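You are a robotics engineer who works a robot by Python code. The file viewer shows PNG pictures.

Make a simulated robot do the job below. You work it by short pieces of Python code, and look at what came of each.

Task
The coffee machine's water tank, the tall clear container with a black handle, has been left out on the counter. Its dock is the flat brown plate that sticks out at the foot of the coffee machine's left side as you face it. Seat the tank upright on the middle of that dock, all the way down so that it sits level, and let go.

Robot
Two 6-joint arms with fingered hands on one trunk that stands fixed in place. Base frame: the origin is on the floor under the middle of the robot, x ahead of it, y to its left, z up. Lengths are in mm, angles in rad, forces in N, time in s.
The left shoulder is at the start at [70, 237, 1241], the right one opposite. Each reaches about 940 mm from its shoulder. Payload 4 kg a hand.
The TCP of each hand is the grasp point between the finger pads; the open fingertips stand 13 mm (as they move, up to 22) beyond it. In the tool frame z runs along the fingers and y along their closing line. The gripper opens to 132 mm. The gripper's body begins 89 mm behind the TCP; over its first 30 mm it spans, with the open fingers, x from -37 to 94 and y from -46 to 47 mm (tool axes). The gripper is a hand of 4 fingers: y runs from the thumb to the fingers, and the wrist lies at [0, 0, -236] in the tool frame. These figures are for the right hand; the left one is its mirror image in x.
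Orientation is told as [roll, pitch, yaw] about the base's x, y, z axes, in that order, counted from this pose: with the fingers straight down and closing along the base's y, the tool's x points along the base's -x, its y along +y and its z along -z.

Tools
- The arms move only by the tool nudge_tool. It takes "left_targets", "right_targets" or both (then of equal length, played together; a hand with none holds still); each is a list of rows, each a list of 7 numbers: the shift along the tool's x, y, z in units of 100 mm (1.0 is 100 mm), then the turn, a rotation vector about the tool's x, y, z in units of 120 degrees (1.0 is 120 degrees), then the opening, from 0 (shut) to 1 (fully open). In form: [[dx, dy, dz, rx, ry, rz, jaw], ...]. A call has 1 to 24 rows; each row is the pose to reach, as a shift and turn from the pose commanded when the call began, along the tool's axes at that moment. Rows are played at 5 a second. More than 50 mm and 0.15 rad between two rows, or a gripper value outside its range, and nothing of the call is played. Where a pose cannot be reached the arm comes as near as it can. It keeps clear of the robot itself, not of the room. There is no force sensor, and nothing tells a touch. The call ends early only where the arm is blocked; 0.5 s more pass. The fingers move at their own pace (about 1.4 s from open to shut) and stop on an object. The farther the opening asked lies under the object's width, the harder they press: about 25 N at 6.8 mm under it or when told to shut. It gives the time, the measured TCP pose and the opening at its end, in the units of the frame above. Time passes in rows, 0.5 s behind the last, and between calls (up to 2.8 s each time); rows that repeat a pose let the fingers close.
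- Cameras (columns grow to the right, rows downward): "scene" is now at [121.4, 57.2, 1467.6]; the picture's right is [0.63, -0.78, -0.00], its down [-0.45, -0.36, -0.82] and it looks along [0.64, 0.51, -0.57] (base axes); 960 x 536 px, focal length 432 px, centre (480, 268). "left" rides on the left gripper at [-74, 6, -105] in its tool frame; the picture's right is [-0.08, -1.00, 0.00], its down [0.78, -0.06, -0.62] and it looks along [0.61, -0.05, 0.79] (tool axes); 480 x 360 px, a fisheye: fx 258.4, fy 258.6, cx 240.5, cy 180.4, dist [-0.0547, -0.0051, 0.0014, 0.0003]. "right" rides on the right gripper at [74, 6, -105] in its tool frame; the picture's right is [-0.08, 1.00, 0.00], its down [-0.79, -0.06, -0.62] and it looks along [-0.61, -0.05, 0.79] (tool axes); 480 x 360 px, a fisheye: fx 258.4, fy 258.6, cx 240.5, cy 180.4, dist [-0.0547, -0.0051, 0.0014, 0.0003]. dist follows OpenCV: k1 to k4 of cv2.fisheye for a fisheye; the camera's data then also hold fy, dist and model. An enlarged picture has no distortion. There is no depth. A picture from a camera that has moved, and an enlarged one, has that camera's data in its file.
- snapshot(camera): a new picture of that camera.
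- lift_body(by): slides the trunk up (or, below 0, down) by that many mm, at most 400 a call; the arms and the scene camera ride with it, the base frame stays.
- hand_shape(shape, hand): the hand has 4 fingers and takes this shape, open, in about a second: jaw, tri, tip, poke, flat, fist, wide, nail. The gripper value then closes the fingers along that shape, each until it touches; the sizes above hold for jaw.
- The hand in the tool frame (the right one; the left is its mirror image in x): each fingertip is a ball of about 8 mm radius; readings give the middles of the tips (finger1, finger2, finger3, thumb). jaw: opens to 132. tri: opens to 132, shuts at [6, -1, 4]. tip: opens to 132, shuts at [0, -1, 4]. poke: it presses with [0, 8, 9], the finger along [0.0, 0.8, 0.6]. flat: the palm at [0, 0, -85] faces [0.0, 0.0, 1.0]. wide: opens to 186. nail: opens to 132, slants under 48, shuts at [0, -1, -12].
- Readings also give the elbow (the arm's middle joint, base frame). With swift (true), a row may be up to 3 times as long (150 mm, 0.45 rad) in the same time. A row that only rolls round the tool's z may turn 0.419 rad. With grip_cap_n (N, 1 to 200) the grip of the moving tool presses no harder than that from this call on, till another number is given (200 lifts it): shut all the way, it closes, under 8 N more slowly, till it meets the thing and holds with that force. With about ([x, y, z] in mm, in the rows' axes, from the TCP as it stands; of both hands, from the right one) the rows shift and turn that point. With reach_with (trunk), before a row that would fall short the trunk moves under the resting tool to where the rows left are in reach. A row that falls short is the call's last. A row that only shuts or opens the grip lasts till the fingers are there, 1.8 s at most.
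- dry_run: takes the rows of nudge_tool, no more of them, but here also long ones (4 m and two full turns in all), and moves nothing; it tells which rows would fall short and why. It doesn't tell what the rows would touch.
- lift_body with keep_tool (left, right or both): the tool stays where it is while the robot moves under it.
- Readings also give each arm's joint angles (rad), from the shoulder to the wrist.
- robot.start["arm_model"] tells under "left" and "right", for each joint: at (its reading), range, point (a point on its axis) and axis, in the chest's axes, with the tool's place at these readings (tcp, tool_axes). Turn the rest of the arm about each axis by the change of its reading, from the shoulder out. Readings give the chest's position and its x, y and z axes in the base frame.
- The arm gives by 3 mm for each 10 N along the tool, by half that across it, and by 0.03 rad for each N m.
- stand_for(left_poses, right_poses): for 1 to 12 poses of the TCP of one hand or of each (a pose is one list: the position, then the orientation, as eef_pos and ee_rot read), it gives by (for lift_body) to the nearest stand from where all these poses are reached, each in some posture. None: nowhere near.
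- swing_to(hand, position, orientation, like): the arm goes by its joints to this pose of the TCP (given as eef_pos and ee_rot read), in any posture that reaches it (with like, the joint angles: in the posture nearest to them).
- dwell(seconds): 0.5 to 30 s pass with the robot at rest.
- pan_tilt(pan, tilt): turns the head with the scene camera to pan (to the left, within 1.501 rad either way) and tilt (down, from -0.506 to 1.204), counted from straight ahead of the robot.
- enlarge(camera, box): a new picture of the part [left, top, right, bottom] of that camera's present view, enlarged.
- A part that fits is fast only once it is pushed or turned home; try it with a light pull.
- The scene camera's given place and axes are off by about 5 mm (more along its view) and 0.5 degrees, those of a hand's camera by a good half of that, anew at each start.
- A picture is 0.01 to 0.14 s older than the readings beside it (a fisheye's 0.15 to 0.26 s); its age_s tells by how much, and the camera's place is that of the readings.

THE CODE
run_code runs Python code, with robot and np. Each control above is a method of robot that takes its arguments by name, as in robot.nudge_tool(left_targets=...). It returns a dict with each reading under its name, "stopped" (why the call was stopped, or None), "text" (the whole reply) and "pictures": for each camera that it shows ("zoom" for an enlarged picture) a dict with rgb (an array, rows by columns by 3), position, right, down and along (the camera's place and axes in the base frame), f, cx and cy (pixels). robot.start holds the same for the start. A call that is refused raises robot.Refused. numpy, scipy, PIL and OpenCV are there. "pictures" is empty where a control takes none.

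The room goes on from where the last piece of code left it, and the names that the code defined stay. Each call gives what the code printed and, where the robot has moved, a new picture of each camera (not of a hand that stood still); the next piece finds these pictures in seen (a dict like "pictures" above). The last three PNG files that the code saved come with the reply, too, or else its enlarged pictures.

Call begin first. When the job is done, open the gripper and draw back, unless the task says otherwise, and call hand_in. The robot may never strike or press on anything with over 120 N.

Request:
begin()

```text
The code runs in /workdir/runs/start0.
time_s: 0.0
left_eef_pos: [430.1, 525.6, 1204.0]
left_ee_rot: [-0.001, -0.001, 0.0]
left_finger_gap: 131.6
left_shape: jaw
left_fingertips: [[-22.9, 73.6, 4.8], [0.1, 75.3, 5.1], [22.4, 74.8, 5.1], [0.0, -76.3, 3.4]]
left_joint angles: [0.073, 2.114, 0.0, 1.726, -1.025, 1.564, -1.436]
left_elbow: [89.8, 544.0, 1425.2]
right_eef_pos: [666.5, 4.9, 1284.7]
right_ee_rot: [0.0, -0.001, 0.001]
right_finger_gap: 131.8
right_shape: jaw
right_fingertips: [[23.0, 74.2, 4.7], [0.0, 74.3, 4.7], [-23.1, 74.7, 5.1], [0.6, -75.4, 3.8]]
right_joint angles: [1.981, -0.351, 0.0, 0.056, 0.152, -2.011, -1.182]
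right_elbow: [365.7, -110.2, 1403.2]
trunk travel left (down, up): [-724.0, 216.0]
chest position: [-0.0, 0.3, 1240.3]
chest axes: [[1.0, 0.0001, -0.0003], [-0.0001, 1.0, -0.0002], [0.0003, 0.0002, 1.0]]
head pan, tilt: [0.677, 0.611]
at 0 s; pictures: scene, right, left
```

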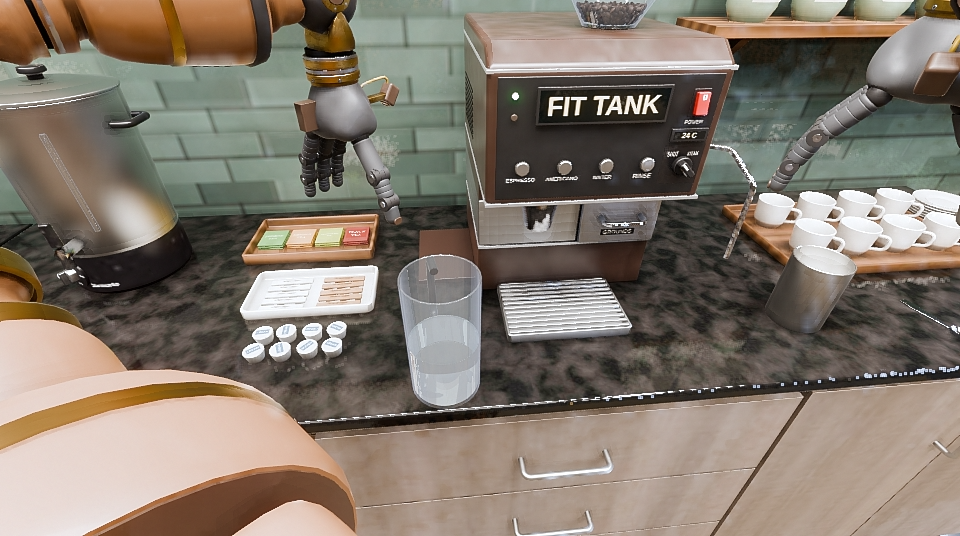

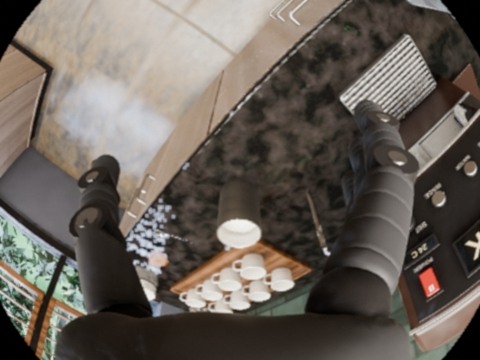

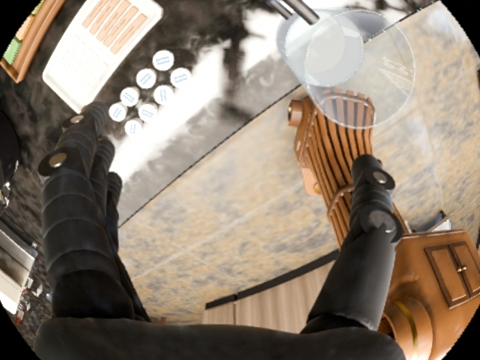

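```python
import json
print(robot.start.keys())
print(robot.start['arm_model'])
for k,v in robot.start['pictures'].items():
    print(k,{a:b for a,b in v.items() if a!='rgb'})
r=robot.enlarge(camera='scene',box=[340,190,580,420])
print({a:b for a,b in r['pictures']['zoom'].items() if a!='rgb'})
r=robot.enlarge(camera='left',box=[240,0,440,150])
```

```text
dict_keys(['stopped', 'text', 'time_s', 'left_eef_pos', 'left_ee_rot', 'left_finger_gap', 'left_shape', 'left_fingertips', 'left_joint angles', 'left_elbow', 'right_eef_pos', 'right_ee_rot', 'right_finger_gap', 'right_shape', 'right_fingertips', 'right_joint angles', 'right_elbow', 'trunk travel left (down, up)', 'chest position', 'chest axes', 'head pan, tilt', 'pictures', 'arm_model'])
{'left': {'at': [0.07313, 2.11307, 0.0, 1.72683, -1.02416, 1.56294, -1.4371], 'range': [[-1.15192, 2.96706], [-0.40143, 2.56563], [0.0, 0.0], [0.03491, 2.51327], [-2.86234, 2.86234], [-2.00713, 2.00713], [-3.00197, 3.00197]], 'point': [[69.6, 163.6, 0.3], [69.6, 236.5, 0.3], [65.5, 328.6, 55.7], [87.2, 543.5, 187.1], [199.2, 555.4, 202.6], [429.4, 524.4, 200.8], [429.5, 524.4, 145.8]], 'axis': [[0.0, -1.0, -0.0002], [0.9973, 0.0, 0.0734], [0.0, 0.0, 0.0], [0.0629, 0.5162, -0.8541], [-0.9911, 0.1331, 0.0075], [0.1331, 0.9911, 0.0002], [-0.0003, -0.0001, 1.0]], 'slides': [False, False, False, False, False, False, False], 'tcp': [429.5, 524.5, -35.5], 'tool_axes': [[-1.0, -0.0002, -0.0003], [-0.0002, 1.0, 0.0001], [0.0003, 0.0001, -1.0]]}, 'right': {'at': [1.98165, -0.35133, 0.0, 0.0555, 0.15237, -2.00992, -1.18124], 'range': [[-1.15192, 2.96706], [-0.40143, 2.56563], [0.0, 0.0], [0.03491, 2.51327], [-2.86234, 2.86234], [-2.00713, 2.00713], [-3.00197, 3.00197]], 'point': [[69.6, -164.0, 0.3], [69.6, -236.9, 0.2], [162.1, -199.9, 40.6], [365.6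, -113.6, 163.4], [471.0, -75.4, 182.0], [665.5, 4.4, 280.8], [665.5, 4.4, 225.8]], 'axis': [[0.0, -1.0, -0.0002], [0.3997, 0.0002, -0.9167], [0.0, 0.0, 0.0], [0.3155, -0.9389, 0.1374], [0.8372, 0.3436, 0.4256], [0.3797, -0.9251, 0.0], [0.0004, 0.0002, -1.0]], 'slides': [False, False, False, False, False, False, False], 'tcp': [665.6, 4.4, 44.5], 'tool_axes': [[-1.0, 0.0, -0.0004], [0.0, 1.0, 0.0002], [0.0004, 0.0002, -1.0]]}}
scene {'position': array([ 121.4,   57.2, 1467.6]), 'right': array([ 6.266e-01, -7.794e-01, -1.000e-04]), 'down': array([-0.4474, -0.3596, -0.8188]), 'along': array([ 0.6381,  0.5131, -0.574 ]), 'f': 431.5, 'cx': 480.0, 'cy': 268.0, 'age_s': 0.019}
right {'position': array([ 592.7,   10.6, 1390.3]), 'right': array([ 7.79e-02,  9.97e-01, -7.00e-04]), 'down': array([ 0.7846, -0.0609,  0.617 ]), 'along': array([ 0.6151, -0.0487, -0.7869]), 'f': 258.4, 'cx': 240.5, 'cy': 180.4, 'fy': 258.6, 'dist': array([-0.0547, -0.0051,  0.0014,  0.0003]), 'model': 'fisheye', 'age_s': 0.157}
left {'position': array([ 504. ,  531.2, 1310.9]), 'right': array([ 7.81e-02, -9.97e-01, -3.00e-04]), 'down': array([-0.7842, -0.0616,  0.6175]), 'along': array([-0.6157, -0.0479, -0.7865]), 'f': 258.4, 'cx': 240.5, 'cy': 180.4, 'fy': 258.6, 'dist': array([-0.0547, -0.0051,  0.0014,  0.0003]), 'model': 'fisheye', 'age_s': 0.201}
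{'position': array([ 121.4,   57.2, 1467.6]), 'right': array([ 6.266e-01, -7.794e-01, -1.000e-04]), 'down': array([-0.4474, -0.3596, -0.8188]), 'along': array([ 0.6381,  0.5131, -0.574 ]), 'f': 1005.6, 'cx': 526.6, 'cy': 181.8, 'age_s': 0.019}
at 0 s; pictures: 002_zoom.png, 003_zoom.png
```

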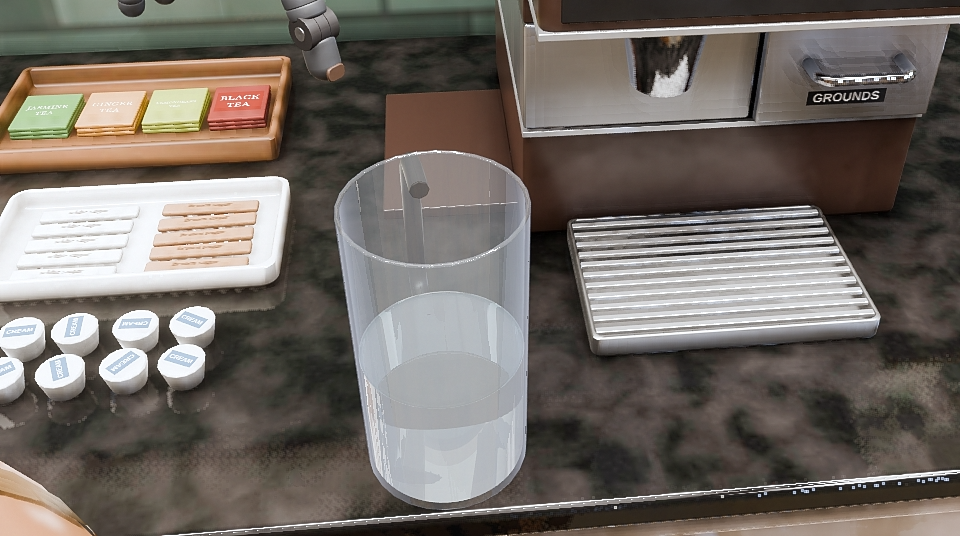

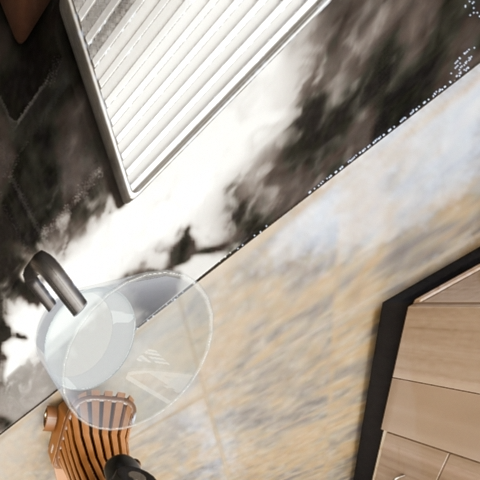

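```python
import cv2
from PIL import Image, ImageDraw
from scipy.spatial.transform import Rotation as Rot
np.set_printoptions(precision=3,suppress=True)
def ray(c,u,v):
    if c.get('model')=='fisheye':
        K=np.array([[c['f'],0,c['cx']],[0,c['fy'],c['cy']],[0,0,1.]])
        p=cv2.fisheye.undistortPoints(np.array([[[u,v]]],float),K,np.array(c['dist'],float))[0,0]
        x,y=p
    else:
        x=(u-c['cx'])/c['f'];y=(v-c['cy'])/c.get('fy',c['f'])
    d=x*np.array(c['right'])+y*np.array(c['down'])+np.array(c['along'])
    return np.array(c['position'],float),d/np.linalg.norm(d)
def onz(c,u,v,z):
    o,d=ray(c,u,v); return o+d*(z-o[2])/d[2]
def tri(*obs):
    A=np.zeros((3,3));b=np.zeros(3);rs=[ray(*o) for o in obs]
    for o,d in rs:
        M=np.eye(3)-np.outer(d,d);A+=M;b+=M@o
    p=np.linalg.solve(A,b)
    return p,[float(np.linalg.norm(np.cross(p-o,d))) for o,d in rs]
def proj(c,P):
    P=np.atleast_2d(np.array(P,float))-np.array(c['position'])
    q=np.stack([P@np.array(c['right']),P@np.array(c['down']),P@np.array(c['along'])],1)
    if c.get('model')=='fisheye':
        r=np.hypot(q[:,0],q[:,1]);th=np.arctan2(r,q[:,2]);k=c['dist']
        td=th*(1+k[0]*th**2+k[1]*th**4+k[2]*th**6+k[3]*th**8)
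        s=td/np.maximum(r,1e-9)
        return np.stack([c['cx']+c['f']*q[:,0]*s,c['cy']+c['fy']*q[:,1]*s],1)
    return np.stack([c['cx']+c['f']*q[:,0]/q[:,2],c['cy']+c.get('fy',c['f'])*q[:,1]/q[:,2]],1)
def meta(c): return {a:b for a,b in c.items() if a!='rgb'}
def zoom(cam,box):
    return robot.enlarge(camera=cam,box=box)['pictures']['zoom']
S0=robot.start['pictures']['scene'];L0=robot.start['pictures']['left'];R0=robot.start['pictures']['right']
ZL=r['pictures']['zoom'];print(meta(ZL))
ZS=zoom('scene',[340,190,580,420])
ZL2=zoom('left',[60,0,220,150]);print(meta(ZL2))
ZL3=zoom('left',[255,0,425,135]);print(meta(ZL3))
ZS2=zoom('scene',[220,255,400,370]);print(meta(ZS2))
```

```text
{'position': array([ 504. ,  531.2, 1310.9]), 'right': array([ 0.078, -0.997, -0.   ]), 'down': array([-0.784, -0.062,  0.618]), 'along': array([-0.616, -0.048, -0.786]), 'f': 223.5, 'cx': 0.4, 'cy': 479.2, 'age_s': 0.201}
{'position': array([ 504. ,  531.2, 1310.9]), 'right': array([ 0.078, -0.997, -0.   ]), 'down': array([-0.784, -0.062,  0.618]), 'along': array([-0.616, -0.048, -0.786]), 'f': 410.3, 'cx': 512.7, 'cy': 520.2, 'age_s': 0.201}
{'position': array([ 504. ,  531.2, 1310.9]), 'right': array([ 0.078, -0.997, -0.   ]), 'down': array([-0.784, -0.062,  0.618]), 'along': array([-0.616, -0.048, -0.786]), 'f': 384.5, 'cx': -22.1, 'cy': 519.2, 'age_s': 0.201}
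{'position': array([ 121.4,   57.2, 1467.6]), 'right': array([ 0.627, -0.779, -0.   ]), 'down': array([-0.447, -0.36 , -0.819]), 'along': array([ 0.638,  0.513, -0.574]), 'f': 2011.2, 'cx': 1272.3, 'cy': 60.6, 'age_s': 0.019}
at 0 s; pictures: 005_zoom.png, 006_zoom.png, 007_zoom.png
```

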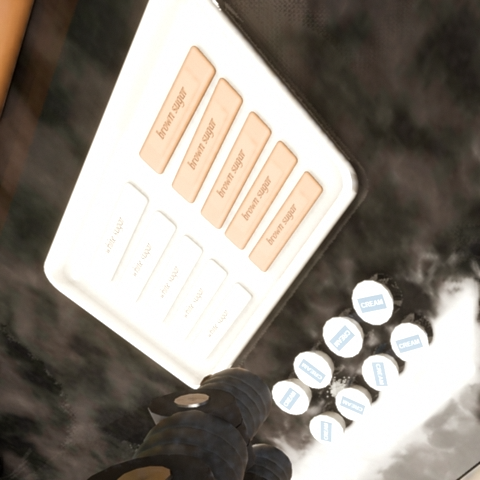

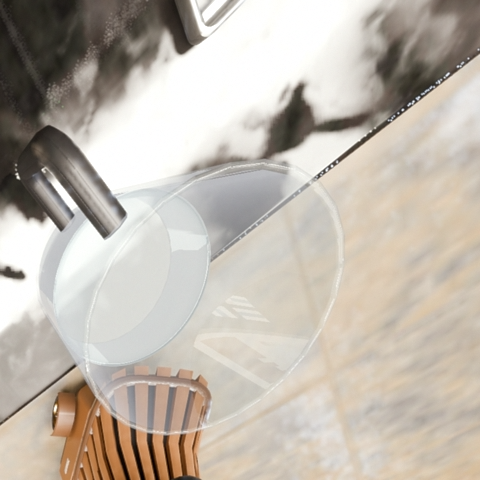

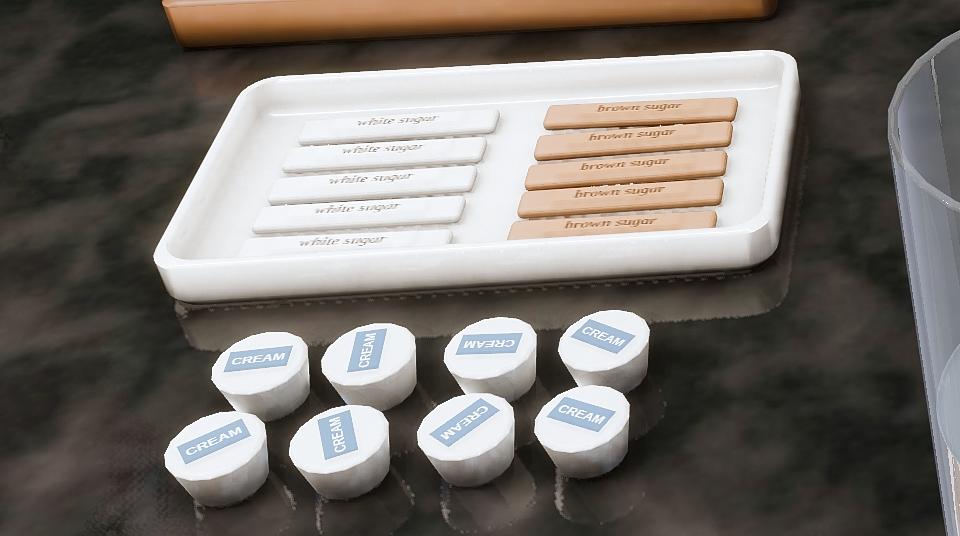

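```python
for a,b in [((604,335),(372,302)),((582,412),(409,341)),((490,344),(343,336)),((466,422),(379,373)),((369,350),(312,369)),((339,434),(352,403)),((259,358),(290,397))]:
    print(tri((ZS2,*a),(ZL2,*b)))
print('handle top root',tri((ZS,419,188),(ZL3,117,226)))
print('drip corner',tri((ZS,597,338),(ZL,133,196)))
from scipy.optimize import least_squares
def fitcirc(obs,x0):
    def f(x):
        out=[]
        for c,pts in obs:
            for u,v in pts:
                p=onz(c,u,v,x[2]);out.append(np.hypot(p[0]-x[0],p[1]-x[1])-x[3])
        return out
    s=least_squares(f,x0);return s.x,np.round(s.fun,1)
rimS=[(335,213),(345,186),(380,162),(440,151),(490,160),(520,180),(531,205),(520,232),(480,256),(425,267),(375,258),(345,238)]
rimL=[(262,160),(315,178),(338,215),(343,262),(325,325),(280,380),(225,420),(165,434),(115,418),(86,370),(87,320),(105,270),(150,212),(205,175)]
print(fitcirc([(ZS,rimS),(ZL3,rimL)],[400,350,1150,50]))
```

```text
(array([422.75 , 649.166, 906.809]), [0.6296986349958822, 0.6296986349959659])
(array([391.642, 619.79 , 905.659]), [0.05785871052343466, 0.057858710523484604])
(array([391.288, 680.511, 906.223]), [0.14871722289207323, 0.148717222891753])
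(array([359.906, 650.886, 905.728]), [0.6943969317038392, 0.6943969317039853])
(array([358.492, 715.625, 906.372]), [0.1125896053448766, 0.11258960534479237])
(array([326.084, 682.957, 905.341]), [0.03855057707483471, 0.038550577074551846])
(array([328.132, 744.141, 907.212]), [0.3826197194575108, 0.38261971945717765])
handle top root (array([ 506.972,  462.151, 1073.525]), [1.2379112711456475, 1.2379112711459213])
drip corner (array([616.064, 383.496, 899.929]), [1.0618204842290793, 1.0618204842290797])
(array([ 472.552,  415.182, 1101.385,   59.264]), array([-1.1, -0.2,  0.4,  0.8,  1.2,  1.5,  2.4,  2.2,  0. ,  0.3, -0.6,
       -1.1, -0.8, -0.9, -1.4, -1.3, -0.4, -2. , -0.2,  1. ,  1.7,  1.3,
        0.3, -0.3, -1.1, -1.4]))
at 0 s; pictures: none, as the robot has not moved
```

```python
U=np.array([1,-1,0])/2**.5;W=np.array([1,1,0])/2**.5;Z=np.array([0,0,1.])
def uw(p): p=np.array(p);return np.array([p@U,p@W,p[2]])
def xyz(u,w,z): return u*U+w*W+z*Z
print('tank',uw([472.5,415.2,1101]))
for z in (880,885,890,895,900):
    print(z)
    print(' tank base front',uw(onz(ZS,450,508,z)),' left',uw(onz(ZS,371,470,z)),'right',uw(onz(ZS,525,458,z)))
    print(' dock',[uw(onz(ZS,*p,z)) for p in [(386,95),(502,90),(384,210),(516,203)]])
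    print(' machine front foot',uw(onz(ZS,534,230,z)),uw(onz(ZS,893,209,z)))
    print(' counter edge',uw(onz(ZS,300,528,z)),uw(onz(ZS,900,474,z)), uw(onz(ZL3,10,418,z)),uw(onz(ZL3,470,55,z)))
Z3=zoom('scene',[400,200,520,300]);print(meta(Z3))
Z4=zoom('scene',[380,0,620,260]);print(meta(Z4))
```

```text
tank [  40.517  627.699 1101.   ]
880
 tank base front [ 40.16  572.202 880.   ]  left [-15.089 611.105 880.   ] right [ 96.702 609.864 880.   ]
 dock [array([  -7.441, 1151.777,  880.   ]), array([ 127.472, 1148.786,  880.   ]), array([ -8.088, 926.894, 880.   ]), array([121.522, 924.447, 880.   ])]
 machine front foot [134.247 879.297 880.   ] [487.885 874.577 880.   ]
 counter edge [-62.403 566.999 880.   ] [363.464 566.354 880.   ] [-111.65   565.789  880.   ] [314.919 569.244 880.   ]
885
 tank base front [ 40.205 568.408 885.   ]  left [-14.575 606.98  885.   ] right [ 96.265 605.749 885.   ]
 dock [array([  -6.991, 1143.051,  885.   ]), array([ 126.773, 1140.085,  885.   ]), array([ -7.633, 920.082, 885.   ]), array([120.874, 917.655, 885.   ])]
 machine front foot [133.491 872.89  885.   ] [484.12 868.21 885.  ]
 counter edge [-61.486 563.249 885.   ] [360.757 562.609 885.   ] [-110.578  567.718  885.   ] [311.041 571.132 885.   ]
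890
 tank base front [ 40.249 564.614 890.   ]  left [-14.06  602.855 890.   ] right [ 95.829 601.634 890.   ]
 dock [array([  -6.542, 1134.325,  890.   ]), array([ 126.075, 1131.384,  890.   ]), array([ -7.178, 913.269, 890.   ]), array([120.226, 910.863, 890.   ])]
 machine front foot [132.735 866.482 890.   ] [480.354 861.842 890.   ]
 counter edge [-60.568 559.499 890.   ] [358.051 558.865 890.   ] [-109.505  569.647  890.   ] [307.164 573.021 890.   ]
895
 tank base front [ 40.294 560.819 895.   ]  left [-13.545 598.729 895.   ] right [ 95.392 597.519 895.   ]
 dock [array([  -6.092, 1125.598,  895.   ]), array([ 125.377, 1122.684,  895.   ]), array([ -6.723, 906.457, 895.   ]), array([119.578, 904.072, 895.   ])]
 machine front foot [131.979 860.075 895.   ] [476.589 855.475 895.   ]
 counter edge [-59.651 555.749 895.   ] [355.344 555.12  895.   ] [-108.433  571.575  895.   ] [303.287 574.909 895.   ]
900
 tank base front [ 40.338 557.025 900.   ]  left [-13.03  594.604 900.   ] right [ 94.956 593.405 900.   ]
 dock [array([  -5.642, 1116.872,  900.   ]), array([ 124.678, 1113.983,  900.   ]), array([ -6.267, 899.644, 900.   ]), array([118.931, 897.28 , 900.   ])]
 machine front foot [131.223 853.667 900.   ] [472.824 849.108 900.   ]
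 counter edge [-58.734 551.998 900.   ] [352.638 551.376 900.   ] [-107.36   573.504  900.   ] [299.409 576.798 900.   ]
{'position': array([ 121.4,   57.2, 1467.6]), 'right': array([ 0.627, -0.779, -0.   ]), 'down': array([-0.447, -0.36 , -0.819]), 'along': array([ 0.638,  0.513, -0.574]), 'f': 2312.9, 'cx': 587.2, 'cy': 364.5, 'age_s': 0.019}
{'position': array([ 121.4,   57.2, 1467.6]), 'right': array([ 0.627, -0.779, -0.   ]), 'down': array([-0.447, -0.36 , -0.819]), 'along': array([ 0.638,  0.513, -0.574]), 'f': 889.6, 'cx': 438.8, 'cy': 552.5, 'age_s': 0.019}
at 0 s; pictures: 008_zoom.png, 009_zoom.png
```

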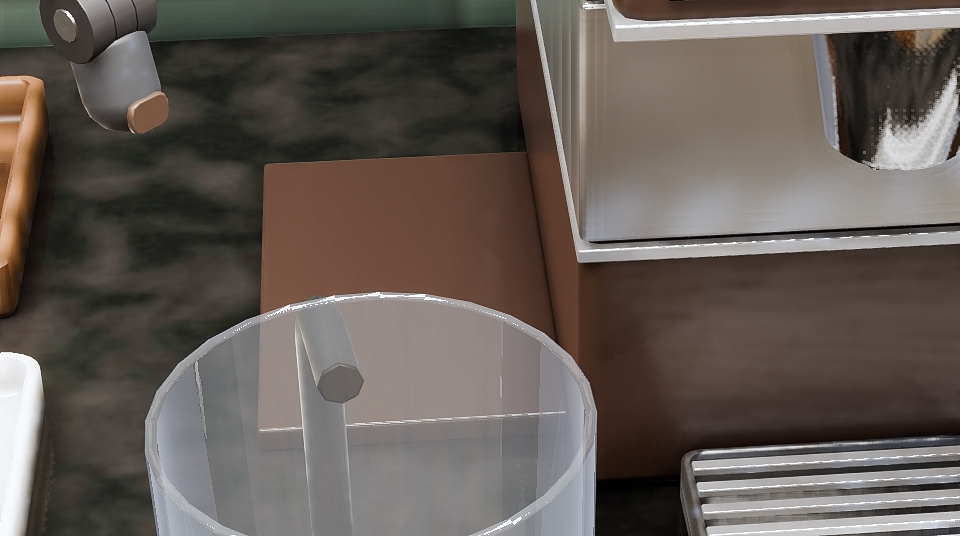

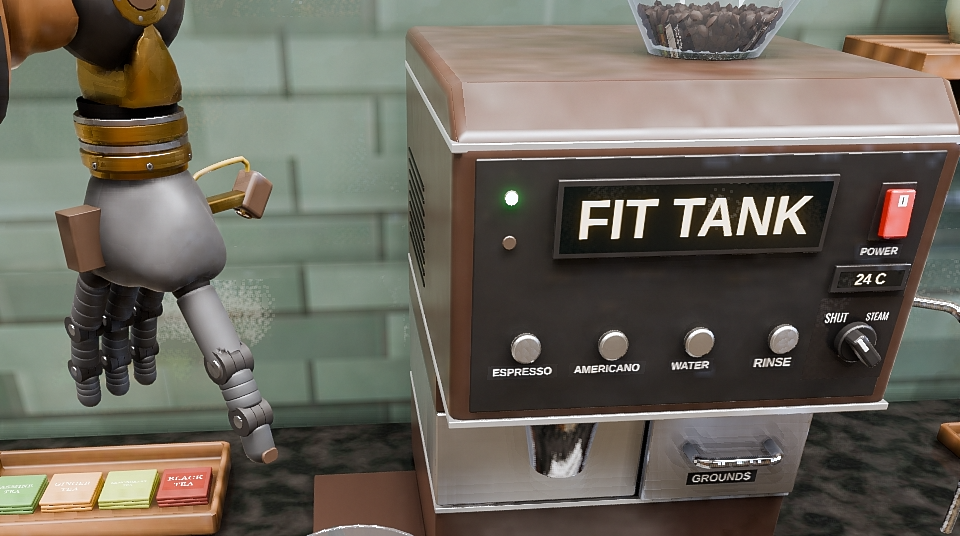

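```python
R0m=np.diag([-1.,1,-1])
def rpy2R(r): return Rot.from_euler('xyz',r).as_matrix()@R0m
def R2rpy(R): return Rot.from_matrix(R@R0m).as_euler('xyz')
def side(phi,tilt=0):  # approach yaw (deg), tilt down (deg)
    return Rot.from_euler('xyz',[0,np.radians(-90+tilt),np.radians(phi)]).as_matrix()@R0m
AM=robot.start['arm_model']['left']
def fk(q,chestz=1240.3,am=AM):
    R=np.eye(3);t=np.zeros(3);pts=[]
    for i in range(7):
        p=np.array(am['point'][i]);pts.append(R@p+t+[0,0.3,chestz])
        a=np.array(am['axis'][i])
        if np.linalg.norm(a)<.5: continue
        Ri=Rot.from_rotvec(a/np.linalg.norm(a)*(q[i]-am['at'][i])).as_matrix()
        t=t+R@(p-Ri@p);R=R@Ri
    return R@np.array(am['tcp'])+t+[0,0.3,chestz],R@np.array(am['tool_axes']).T,pts
idx=[0,1,3,4,5,6];rng=np.array(AM['range'])
def ik(P,R,chestz,q0):
    def f(x):
        q=np.zeros(7);q[idx]=x;p,Rr,_=fk(q,chestz)
        return np.r_[p-P,200*Rot.from_matrix(Rr@R.T).as_rotvec()]
    x0=np.clip(np.array(q0)[idx],rng[idx,0]+1e-3,rng[idx,1]-1e-3)
    s=least_squares(f,x0,bounds=(rng[idx,0],rng[idx,1]));q=np.zeros(7);q[idx]=s.x
    return q,np.linalg.norm(s.fun)
def allik(P,R,chestz,n=25):
    sols=[];g=np.random.default_rng(0)
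    for k in range(n):
        q,e=ik(P,R,chestz,g.uniform(rng[:,0],rng[:,1]+1e-9))
        if e<1 and not any(np.abs(q-s).max()<.05 for s in sols): sols.append(q)
    return sols
for cz in (1240,1140):
  for name,P,R in [('pick',np.array([472.5,415,1025]),side(0)),('place55',xyz(59,1015,1040),side(-10)),('place60',xyz(59,1015,1040),side(-15))]:
    print(cz,name,P)
    for q in allik(P,R,cz,14):
        pts=fk(q,cz)[2];print('   ',q,'elbow',pts[3],uw(pts[3]))
```

```text
1240 pick [ 472.5  415.  1025. ]
1240 place55 [ 759.433  675.994 1040.   ]
    [ 0.801  0.798  0.     0.52   2.15  -0.849 -0.085] elbow [ 271.117  493.536 1088.864] [-157.274  540.692 1088.864]
1240 place60 [ 759.433  675.994 1040.   ]
1140 pick [ 472.5  415.  1025. ]
1140 place55 [ 759.433  675.994 1040.   ]
    [ 0.788  0.883  0.     0.787  1.966 -0.781  0.268] elbow [ 253.141  513.635 1001.986] [-184.197  542.192 1001.986]
    [ 0.787  0.883  0.     0.788 -1.175  0.78  -2.874] elbow [ 253.002  513.668 1001.869] [-184.319  542.118 1001.869]
1140 place60 [ 759.433  675.994 1040.   ]
    [ 0.931  0.861  0.     0.589  1.957 -0.955  0.15 ] elbow [ 275.821  508.558 1025.947] [-164.57   554.64  1025.947]
    [ 0.93   0.861  0.     0.59  -1.184  0.955 -2.991] elbow [ 275.623  508.612 1025.716] [-164.748  554.537 1025.716]
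at 0 s; pictures: none, as the robot has not moved
```

```python
import time
t0=time.time()
for cz in (1240,1140,1040):
  for tilt in (0,20):
    for phi in (-15,0,15,30,45):
        P=np.array([472.5,415,1025]);R=side(phi,tilt)
        best=None
        for q0 in ([0.3,0.8,0,1.8,2.1,-0.5,0],[-0.5,0.8,0,2,0,0.3,0],[0.3,1.5,0,2,-1,0.5,-2]):
            q,e=ik(P,R,cz,q0)
            if best is None or e<best[1]-0.5: best=(q,e)
        print(cz,tilt,phi,best[0],round(best[1],1),'elbow',fk(best[0],cz)[2][3].round())
print(time.time()-t0)
```

```text
1240 0 -15 [-0.971  1.57   0.     2.116  1.624  1.106  1.094] 49.9 elbow [  87.  595. 1214.]
1240 0 0 [-0.948  1.571  0.     2.319  2.015  1.234  0.722] 28.8 elbow [  88.  595. 1215.]
1240 0 15 [-0.819  1.406  0.     2.437  2.247  1.243  0.422] 0.0 elbow [  48.  590. 1177.]
1240 0 30 [-0.477  0.539  0.     2.443  2.273  0.977 -0.357] 0.0 elbow [-44. 421. 953.]
1240 0 45 [-0.31   0.083  0.     2.377  2.053  0.953 -0.62 ] 0.0 elbow [-10. 266. 891.]
1240 20 -15 [-0.779  1.571  0.     2.38   2.41   0.964  0.407] 89.0 elbow [  92.  595. 1218.]
1240 20 0 [-0.69   1.571  0.     2.502  2.715  1.177  0.249] 56.5 elbow [  94.  595. 1221.]
1240 20 15 [-0.65   1.571  0.     2.513  2.817  1.284  0.28 ] 25.1 elbow [  95.  595. 1222.]
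1240 20 30 [-0.296  0.715  0.     2.513  2.804  1.362 -0.55 ] 16.6 elbow [ 21. 472. 972.]
1240 20 45 [-0.13   0.205  0.     2.499  2.495  1.456 -0.913] 0.0 elbow [ 55. 310. 888.]
1140 0 -15 [-0.794  1.571  0.     2.33   1.911  1.185  0.794] 95.3 elbow [  91.  595. 1118.]
1140 0 0 [-0.7    1.571  0.     2.513  2.302  1.343  0.45 ] 64.7 elbow [  93.  595. 1120.]
1140 0 15 [-0.668  1.57   0.     2.513  2.393  1.431  0.4  ] 38.2 elbow [  94.  595. 1121.]
1140 0 30 [-0.284  0.617  0.     2.513  2.387  1.131 -0.495] 32.1 elbow [ 18. 444. 851.]
1140 0 45 [-0.092  0.067  0.     2.513  2.2    1.128 -0.963] 10.1 elbow [ 68. 261. 781.]
1140 20 -15 [ 0.028  1.57   0.     2.513  0.628 -1.146  2.682] 110.0 elbow [ 101.  595. 1141.]
1140 20 0 [-0.021  1.572  0.     2.513 -2.64   1.231 -0.275] 82.1 elbow [ 101.  595. 1140.]
1140 20 15 [-0.047  1.573  0.     2.513 -2.707  1.334 -0.134] 59.6 elbow [ 101.  595. 1140.]
1140 20 30 [-0.374  2.48   0.     2.513 -2.6    1.262  0.87 ] 47.9 elbow [ 202.  457. 1392.]
1140 20 45 [ 0.248  0.117  0.     2.513  2.429  1.737 -1.24 ] 21.0 elbow [187. 279. 803.]
1040 0 -15 [-0.391  1.571  0.     2.513  2.444  1.164  0.41 ] 123.2 elbow [  98.  595. 1028.]
1040 0 0 [-0.345  1.571  0.     2.513  2.569  1.259  0.309] 95.5 elbow [  99.  595. 1030.]
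1040 0 15 [-0.283  1.57   0.     2.513  2.705  1.359  0.215] 75.5 elbow [ 100.  595. 1032.]
1040 0 30 [ 0.225  0.36   0.     2.513  2.55   1.393 -1.062] 62.6 elbow [175. 363. 720.]
1040 0 45 [ 0.302 -0.055  0.     2.513  2.199  1.322 -1.341] 30.0 elbow [206. 217. 708.]
1040 20 -15 [ 0.53   1.57   0.     2.355  1.281 -1.28   2.269] 96.0 elbow [  97.  595. 1056.]
1040 20 0 [ 0.453  1.572  0.     2.513 -2.185  1.403 -0.495] 68.8 elbow [  98.  595. 1054.]
1040 20 15 [ 0.428  1.572  0.     2.513 -2.262  1.486 -0.362] 44.0 elbow [  98.  595. 1054.]
1040 20 30 [ 0.112  2.354  0.     2.513 -2.228  1.119  0.375] 35.2 elbow [  72.  491. 1295.]
1040 20 45 [ 0.63   0.122  0.     2.513  2.4    2.007 -1.517] 15.7 elbow [304. 280. 771.]
9.04763126373291
at 0 s; pictures: none, as the robot has not moved
```

```python
for cz in (1300,1360,1420):
    for phi in (-10,0,10,20):
      for back in (0,60):
        R=side(phi,0);P=np.array([472.5,415,1025])-back*R[:,2]
        best=None
        for q0 in ([-0.5,0.8,0,2.2,2.1,1.0,0],[-0.8,1.4,0,2,2,1.0,0.5]):
            q,e=ik(P,R,cz,q0)
            if best is None or e<best[1]-0.5: best=(q,e)
        print(cz,phi,back,best[0],round(best[1],1),'elbow',fk(best[0],cz)[2][3].round())
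```

```text
1300 -10 0 [-1.035  1.571  0.     2.108  1.692  1.071  1.049] 13.5 elbow [  85.  595. 1273.]
1300 -10 60 [-1.152  1.472  0.     2.112  1.537  1.193  1.057] 32.7 elbow [  50.  594. 1257.]
1300 0 0 [-1.028  1.571  0.     2.218  1.92   1.148  0.847] 0.8 elbow [  86.  595. 1274.]
1300 0 60 [-1.152  1.46   0.     2.264  1.763  1.243  0.818] 16.1 elbow [  46.  593. 1256.]
1300 10 0 [-0.75   1.013  0.     2.274  2.006  0.817  0.379] 0.0 elbow [ -37.  541. 1140.]
1300 10 60 [-1.018  1.194  0.     2.367  1.878  1.085  0.543] 0.0 elbow [ -26.  570. 1204.]
1300 20 0 [-0.618  0.683  0.     2.3    2.101  0.783  0.015] 0.0 elbow [ -66.  463. 1056.]
1300 20 60 [-0.804  0.648  0.     2.402  1.932  0.816  0.105] 0.0 elbow [-115.  453. 1080.]
1360 -10 0 [-0.778  1.072  0.     1.986  1.275  0.58   1.174] 0.0 elbow [ -29.  552. 1216.]
1360 -10 60 [-1.132  1.39   0.     2.036  1.443  1.021  1.141] 0.0 elbow [  24.  589. 1305.]
1360 0 0 [-0.73   0.908  0.     2.059  1.547  0.553  0.79 ] 0.0 elbow [ -54.  519. 1175.]
1360 0 60 [-0.977  1.062  0.     2.13   1.508  0.811  0.878] 0.0 elbow [ -58.  550. 1237.]
1360 10 0 [-0.664  0.71   0.     2.109  1.759  0.566  0.427] 0.0 elbow [ -73.  471. 1127.]
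1360 10 60 [-0.862  0.757  0.     2.195  1.618  0.695  0.559] 0.0 elbow [-108.  483. 1167.]
1360 20 0 [-0.591  0.501  0.     2.134  1.865  0.614  0.143] 0.0 elbow [ -80.  409. 1082.]
1360 20 60 [-0.76   0.454  0.     2.226  1.694  0.638  0.252] 0.0 elbow [-130.  394. 1105.]
1420 -10 0 [-0.632  0.787  0.     1.806  0.713  0.458  1.55 ] 0.0 elbow [ -55.  491. 1198.]
1420 -10 60 [-0.838  0.9    0.     1.854  0.882  0.646  1.435] 0.0 elbow [ -75.  518. 1248.]
1420 0 0 [-0.626  0.674  0.     1.877  1.087  0.425  1.098] 0.0 elbow [ -69.  460. 1175.]
1420 0 60 [-0.815  0.744  0.     1.944  1.104  0.584  1.107] 0.0 elbow [-101.  479. 1217.]
1420 10 0 [-0.595  0.534  0.     1.925  1.387  0.453  0.69 ] 0.0 elbow [ -78.  419. 1147.]
1420 10 60 [-0.767  0.548  0.     2.005  1.284  0.553  0.783] 0.0 elbow [-120.  423. 1178.]
1420 20 0 [-0.549  0.381  0.     1.948  1.552  0.523  0.396] 0.0 elbow [ -77.  370. 1120.]
1420 20 60 [-0.705  0.335  0.     2.035  1.395  0.56   0.505] 0.0 elbow [-126.  354. 1142.]
at 0 s; pictures: none, as the robot has not moved
```

```python
def save(c,name): Image.fromarray(c['rgb']).save(name)
r=robot.pan_tilt(pan=0.4,tilt=0.0);c=robot.snapshot(camera='scene')['pictures']['scene'];save(c,'up.png')
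r=robot.pan_tilt(pan=1.45,tilt=0.5);c=robot.snapshot(camera='scene')['pictures']['scene'];save(c,'leftward.png')
r=robot.pan_tilt(pan=0.75,tilt=0.65)
print(r['text'])
```

```text
time_s: 4.6
left_eef_pos: [430.1, 525.6, 1204.0]
left_ee_rot: [-0.001, -0.001, 0.0]
left_finger_gap: 131.6
left_shape: jaw
left_fingertips: [[-22.9, 73.6, 4.8], [0.1, 75.3, 5.1], [22.4, 74.8, 5.1], [0.0, -76.3, 3.4]]
left_joint angles: [0.073, 2.114, 0.0, 1.726, -1.025, 1.564, -1.436]
left_elbow: [89.8, 544.0, 1425.2]
right_eef_pos: [666.5, 4.9, 1284.7]
right_ee_rot: [0.0, -0.001, 0.001]
right_finger_gap: 131.8
right_shape: jaw
right_fingertips: [[23.0, 74.2, 4.7], [0.0, 74.3, 4.7], [-23.1, 74.7, 5.1], [0.6, -75.4, 3.8]]
right_joint angles: [1.981, -0.351, 0.0, 0.056, 0.152, -2.011, -1.182]
right_elbow: [365.7, -110.2, 1403.2]
trunk travel left (down, up): [-724.0, 216.0]
chest position: [-0.0, 0.3, 1240.3]
chest axes: [[1.0, 0.0001, -0.0003], [-0.0001, 1.0, -0.0002], [0.0003, 0.0002, 1.0]]
head pan, tilt: [0.752, 0.651]
at 5 s; pictures: scene, up.png, leftward.png
```

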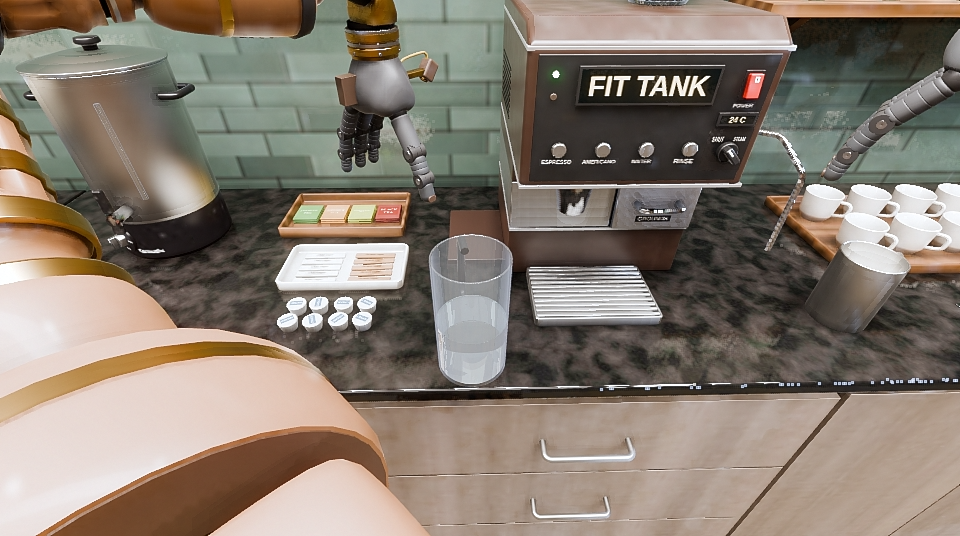

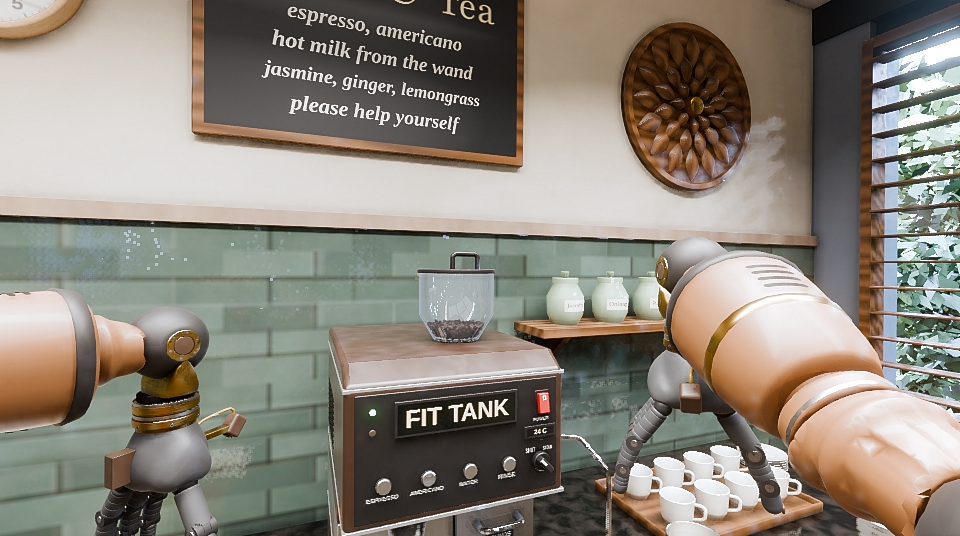

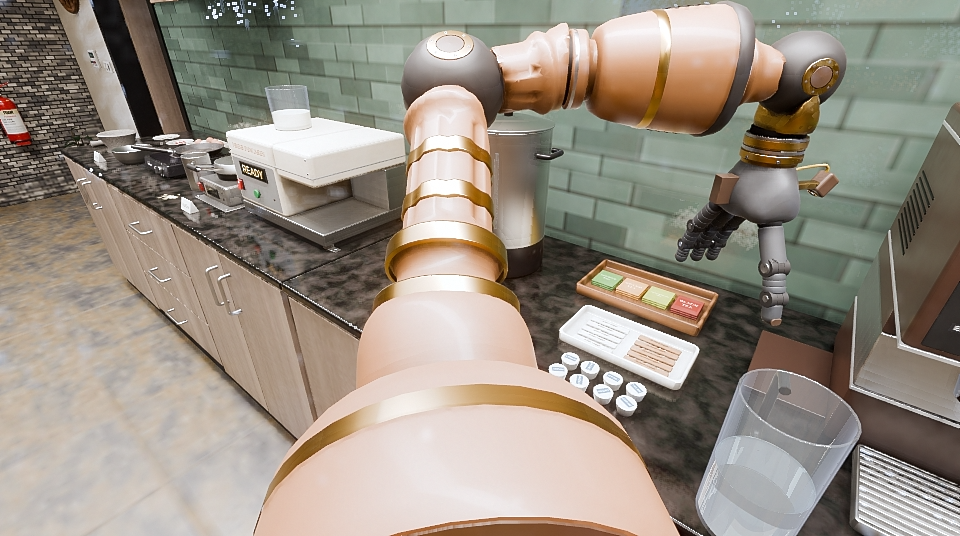

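```python
ZA=zoom('scene',[410,195,560,395]);
r=robot.lift_body(by=170);print(r['text'])
S1=robot.snapshot(camera='scene')['pictures']['scene']
p=proj(S1,[xyz(59,1015,895),xyz(40,628,885)]);print(p)
ZB=zoom('scene',[410,int(p[0,1])-45,560,int(p[1,1])+45])
ZB2=zoom('scene',[int(p[0,0])-70,int(p[0,1])-45,int(p[0,0])+90,int(p[0,1])+55])
```

```text
time_s: 7.1
left_eef_pos: [432.1, 525.0, 1374.0]
left_ee_rot: [-0.001, 0.001, 0.0]
left_finger_gap: 131.6
left_shape: jaw
left_fingertips: [[-22.9, 73.6, 4.8], [0.1, 75.3, 5.1], [22.4, 74.8, 5.1], [0.0, -76.3, 3.4]]
left_joint angles: [0.072, 2.112, 0.0, 1.726, -1.025, 1.562, -1.436]
left_elbow: [87.7, 544.3, 1600.7]
right_eef_pos: [666.4, 4.8, 1454.1]
right_ee_rot: [0.0, 0.001, 0.001]
right_finger_gap: 131.8
right_shape: jaw
right_fingertips: [[23.0, 74.2, 4.7], [0.0, 74.3, 4.7], [-23.1, 74.7, 5.1], [0.6, -75.4, 3.8]]
right_joint angles: [1.981, -0.351, 0.0, 0.056, 0.152, -2.009, -1.182]
right_elbow: [363.5, -113.1, 1575.3]
trunk travel left (down, up): [-894.0, 46.0]
chest position: [-0.3, -0.4, 1411.4]
chest axes: [[1.0, 0.0001, -0.0006], [-0.0001, 1.0, -0.0003], [0.0006, 0.0003, 1.0]]
head pan, tilt: [0.752, 0.651]
[[476.537 286.317]
 [472.268 415.556]]
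at 7 s; pictures: scene, right, left, 016_zoom.png, 019_zoom.png, 020_zoom.png
```

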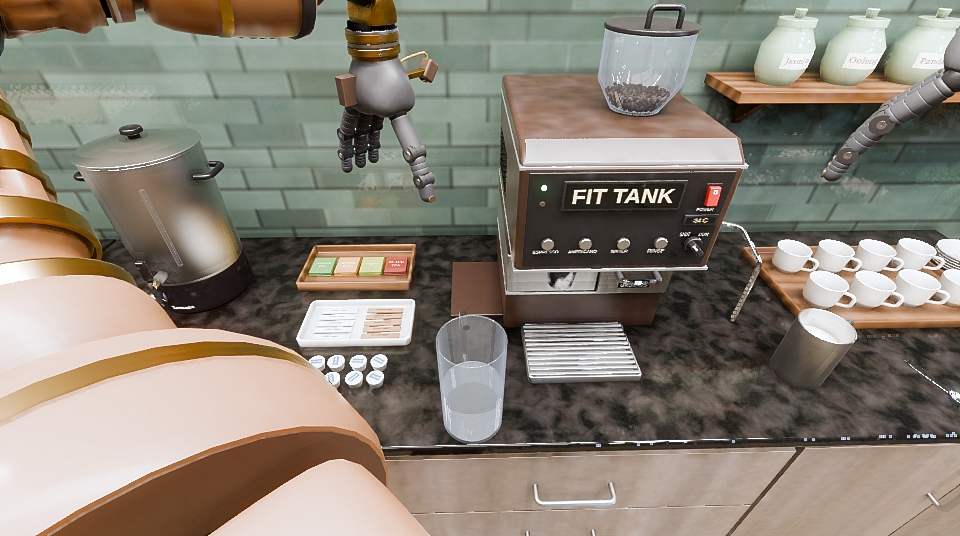

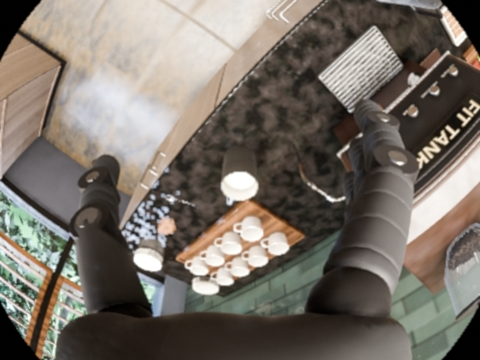

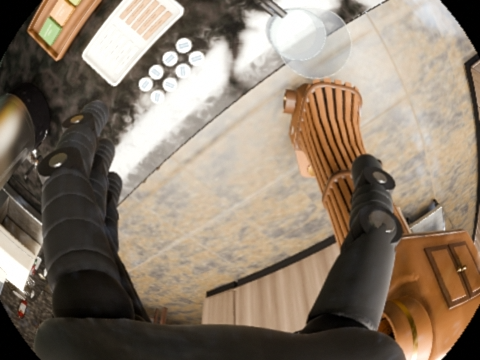

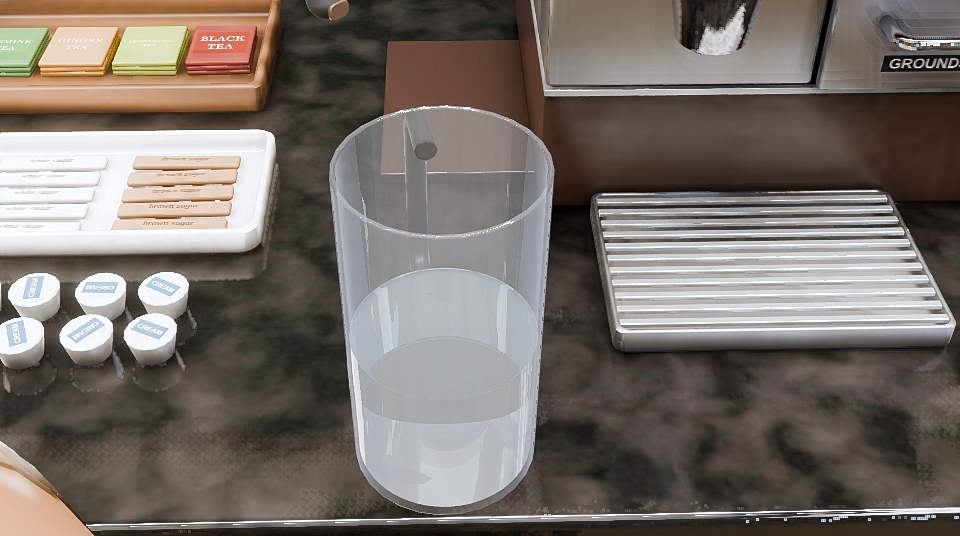

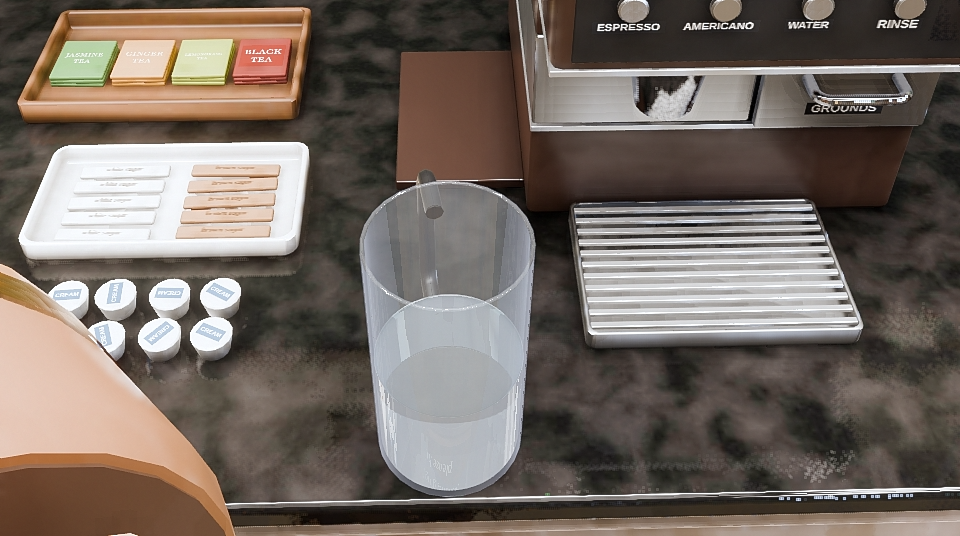

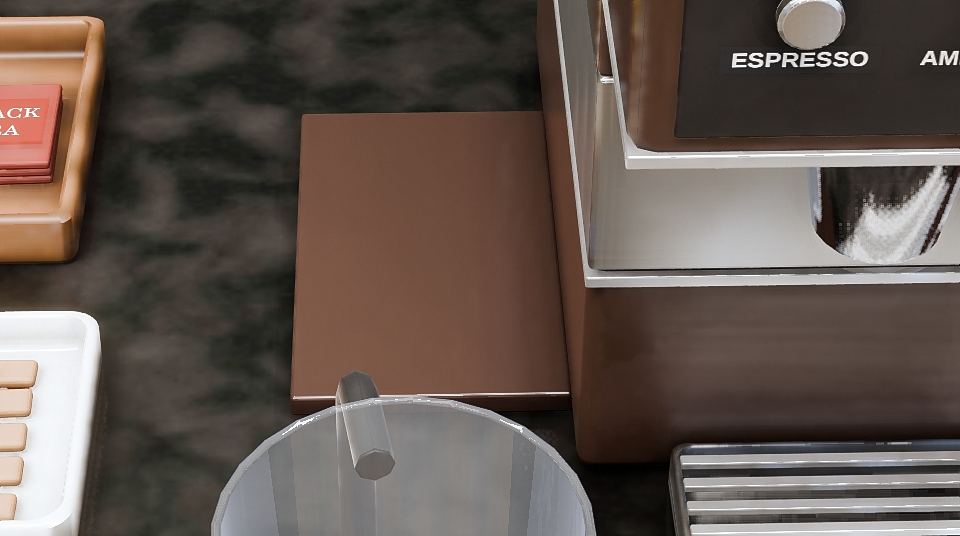

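```python
def T(*o): p,e=tri(*o);return uw(p).round(1),np.round(e,1)
print('dock BL',T((Z3,265,164),(ZB2,302,115)))
print('dock BR',T((Z3,526,152),(ZB2,543,112)))
print('dock FL',T((Z3,259,430),(ZB2,291,398)))
print('dock FR',T((Z3,565,412),(ZB2,568,393)))
print('low trim corner',T((Z3,578,256),(ZB2,585,281)))
print('upper trim corner',T((Z3,613,33),(ZB2,626,161)))
print('machine top back left',T((S0,465,14),(S1,503,76)))
print('machine top front trim',T((S0,487,71),(S1,519,169)))
print('urn handle',T((S0,149,115),(S1,223,164)))
print('urn knob',T((S0,31,68),(S1,130,128)))
print('tea tray FR',T((ZA,265,92),(ZB,301,101)))
print('sugar tray BR',T((ZA,272,133),(ZB,306,145)))
q0=np.array(r['left_joint angles'])
for P,R in [(xyz(-40,760,1230),side(10)),(xyz(-40,760,1280),side(10)),(xyz(-80,780,1280),side(0))]:
  print(P)
  for q in allik(P,R,1411,14):
    print(' sol',q)
    for s in np.linspace(0,1,7):
        p,Rr,pts=fk(q0+(q-q0)*s,1411);print('      ',uw(p).round(),uw(pts[5]).round(),uw(pts[3]).round())
```

```text
dock BL (array([  -5.5, 1118.4,  899.5]), array([0.4, 0.4]))
dock BR (array([ 122.7, 1117.8,  898.7]), array([0., 0.]))
dock FL (array([ -7.1, 903.7, 896.6]), array([0.5, 0.5]))
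dock FR (array([120.2, 902.8, 896.5]), array([0.2, 0.2]))
low trim corner (array([121.5, 863.4, 998.3]), array([0.4, 0.4]))
upper trim corner (array([ 121. ,  752.1, 1148.2]), array([0.2, 0.2]))
machine top back left (array([ 127.7, 1183.6, 1383.3]), array([0.5, 0.5]))
machine top front trim (array([ 120.9,  746. , 1352. ]), array([1.3, 1.3]))
urn handle (array([-525.8, 1088.5, 1219.3]), array([0.2, 0.2]))
urn knob (array([-674.5, 1060.6, 1315.1]), array([0.2, 0.2]))
tea tray FR (array([-117.3, 1043.7,  890.4]), array([0.8, 0.8]))
sugar tray BR (array([-101.1,  951.5,  906.4]), array([0.3, 0.3]))
[ 509.117  565.685 1230.   ]
[ 509.117  565.685 1280.   ]
[ 494.975  608.112 1280.   ]
at 7 s; pictures: none, as the robot has not moved
```

```python
def best_ik(P,R,cz,seeds=([-0.5,0.8,0,2.0,2.0,0.6,0.3],[0.5,0.9,0,1.0,2.0,-0.6,0.2])):
    best=None
    for q0 in seeds:
        q,e=ik(P,R,cz,q0)
        if best is None or e<best[1]-0.5: best=(q,e)
        if e<0.5: break
    return best
for cz in (1200,1260,1320):
  for (u,w) in [(40,628),(30,750),(20,850),(20,930),(30,1010)]:
    for phi in (-10,10,30):
        q,e=best_ik(xyz(u,w,1060),side(phi),cz)
        pts=fk(q,cz)[2];f=pts[5]-pts[4];f/=np.linalg.norm(f)
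        if e<1: print(cz,u,w,phi,q,'fore yaw %.0f pitch %.0f'%(np.degrees(np.arctan2(f[1],f[0])),np.degrees(np.arcsin(f[2]))),'elbow',uw(pts[3]).round())
        else: print(cz,u,w,phi,'-',round(e))
```

```text
1200 40 628 -10 - 78
1200 40 628 10 - 36
1200 40 628 30 - 21
1200 30 750 -10 - 68
1200 30 750 10 - 43
1200 30 750 30 [-0.367  1.369  0.     2.289  2.699  1.237  0.156] fore yaw -41 pitch -8 elbow [-364.  467. 1122.]
1200 20 850 -10 - 25
1200 20 850 10 - 23
1200 20 850 30 [-0.135  1.189  0.     1.984  2.758  0.906 -0.032] fore yaw -22 pitch 1 elbow [-344.  461. 1064.]
1200 20 930 -10 [ 0.115  1.185  0.     1.29   2.724 -0.434  0.017] fore yaw 15 pitch 0 elbow [-320.  484. 1070.]
1200 20 930 10 [-0.026  1.228  0.     1.575  2.663  0.18   0.138] fore yaw -0 pitch -1 elbow [-337.  475. 1079.]
1200 20 930 30 [ 0.139  0.978  0.     1.693  2.843  0.656 -0.344] fore yaw -6 pitch 12 elbow [-287.  468. 1006.]
1200 30 1010 -10 [ 0.697  0.911  0.     0.752  2.131 -0.797  0.135] fore yaw 35 pitch 5 elbow [-202.  534. 1052.]
1200 30 1010 10 [ 0.428  0.933  0.     1.183  1.499 -0.228  0.922] fore yaw 18 pitch 10 elbow [-239.  503. 1019.]
1200 30 1010 30 - 6
1260 40 628 -10 - 52
1260 40 628 10 - 16
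1260 40 628 30 [-0.464  0.591  0.     2.476  2.317  1.033 -0.367] fore yaw -27 pitch 18 elbow [-334.  284.  980.]
1260 30 750 -10 - 40
1260 30 750 10 - 20
1260 30 750 30 [-0.326  0.991  0.     2.195  2.513  1.035 -0.051] fore yaw -29 pitch 2 elbow [-354.  405. 1064.]
1260 20 850 -10 - 1
1260 20 850 10 [-0.51   1.499  0.     1.805  2.168  0.637  0.885] fore yaw -15 pitch -27 elbow [-361.  480. 1223.]
1260 20 850 30 [-0.134  0.988  0.     1.9    2.596  0.798 -0.069] fore yaw -16 pitch 3 elbow [-327.  432. 1061.]
1260 20 930 -10 [ 0.141  1.061  0.     1.195  2.7   -0.503 -0.096] fore yaw 19 pitch -3 elbow [-300.  477. 1092.]
1260 20 930 10 [0.001 1.069 0.    1.491 2.297 0.111 0.346] fore yaw 4 pitch -2 elbow [-318.  461. 1088.]
1260 20 930 30 [ 0.107  0.874  0.     1.61   2.658  0.568 -0.248] fore yaw -2 pitch 8 elbow [-273.  450. 1035.]
1260 30 1010 -10 [ 0.726  0.849  0.     0.575  2.214 -0.859 -0.07 ] fore yaw 39 pitch -3 elbow [-181.  535. 1104.]
1260 30 1010 10 [ 0.408  0.862  0.     1.082  1.999 -0.203  0.352] fore yaw 21 pitch 4 elbow [-225.  495. 1059.]
1260 30 1010 30 [ 0.406  0.745  0.     1.242  2.721  0.338 -0.491] fore yaw 13 pitch 9 elbow [-196.  482. 1031.]
1320 40 628 -10 - 22
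1320 40 628 10 [-0.791  1.148  0.     2.311  2.053  0.929  0.425] fore yaw -41 pitch -19 elbow [-408.  389. 1195.]
1320 40 628 30 [-0.507  0.433  0.     2.335  2.136  0.843 -0.269] fore yaw -17 pitch 11 elbow [-317.  231. 1021.]
1320 30 750 -10 - 8
1320 30 750 10 [-0.614  1.28   0.     2.011  2.099  0.757  0.661] fore yaw -27 pitch -25 elbow [-385.  436. 1218.]
1320 30 750 30 [-0.324  0.771  0.     2.074  2.336  0.868 -0.065] fore yaw -20 pitch 3 elbow [-332.  356. 1067.]
1320 20 850 -10 [-0.247  1.148  0.     1.456  0.386  0.405  2.32 ] fore yaw 6 pitch -17 elbow [-353.  444. 1170.]
1320 20 850 10 [-0.29   1.092  0.     1.693  1.971  0.366  0.697] fore yaw -6 pitch -13 elbow [-355.  430. 1153.]
1320 20 850 30 [-0.129  0.825  0.     1.787  2.41   0.682 -0.03 ] fore yaw -9 pitch 1 elbow [-305.  403. 1075.]
1320 20 930 -10 [ 0.19   0.942  0.     1.058 -0.467  0.596  2.929] fore yaw 24 pitch -7 elbow [-273.  472. 1119.]
1320 20 930 10 [0.035 0.929 0.    1.373 1.122 0.084 1.383] fore yaw 9 pitch -5 elbow [-294.  447. 1107.]
1320 20 930 30 [ 0.1    0.768  0.     1.496  2.425  0.474 -0.101] fore yaw 3 pitch 3 elbow [-254.  433. 1067.]
1320 30 1010 -10 - 4
1320 30 1010 10 [ 0.427  0.784  0.     0.929  2.466 -0.268 -0.204] fore yaw 25 pitch -3 elbow [-203.  490. 1102.]
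1320 30 1010 30 [ 0.4    0.678  0.     1.109  2.307  0.242 -0.124] fore yaw 16 pitch 2 elbow [-180.  473. 1075.]
at 7 s; pictures: none, as the robot has not moved
```

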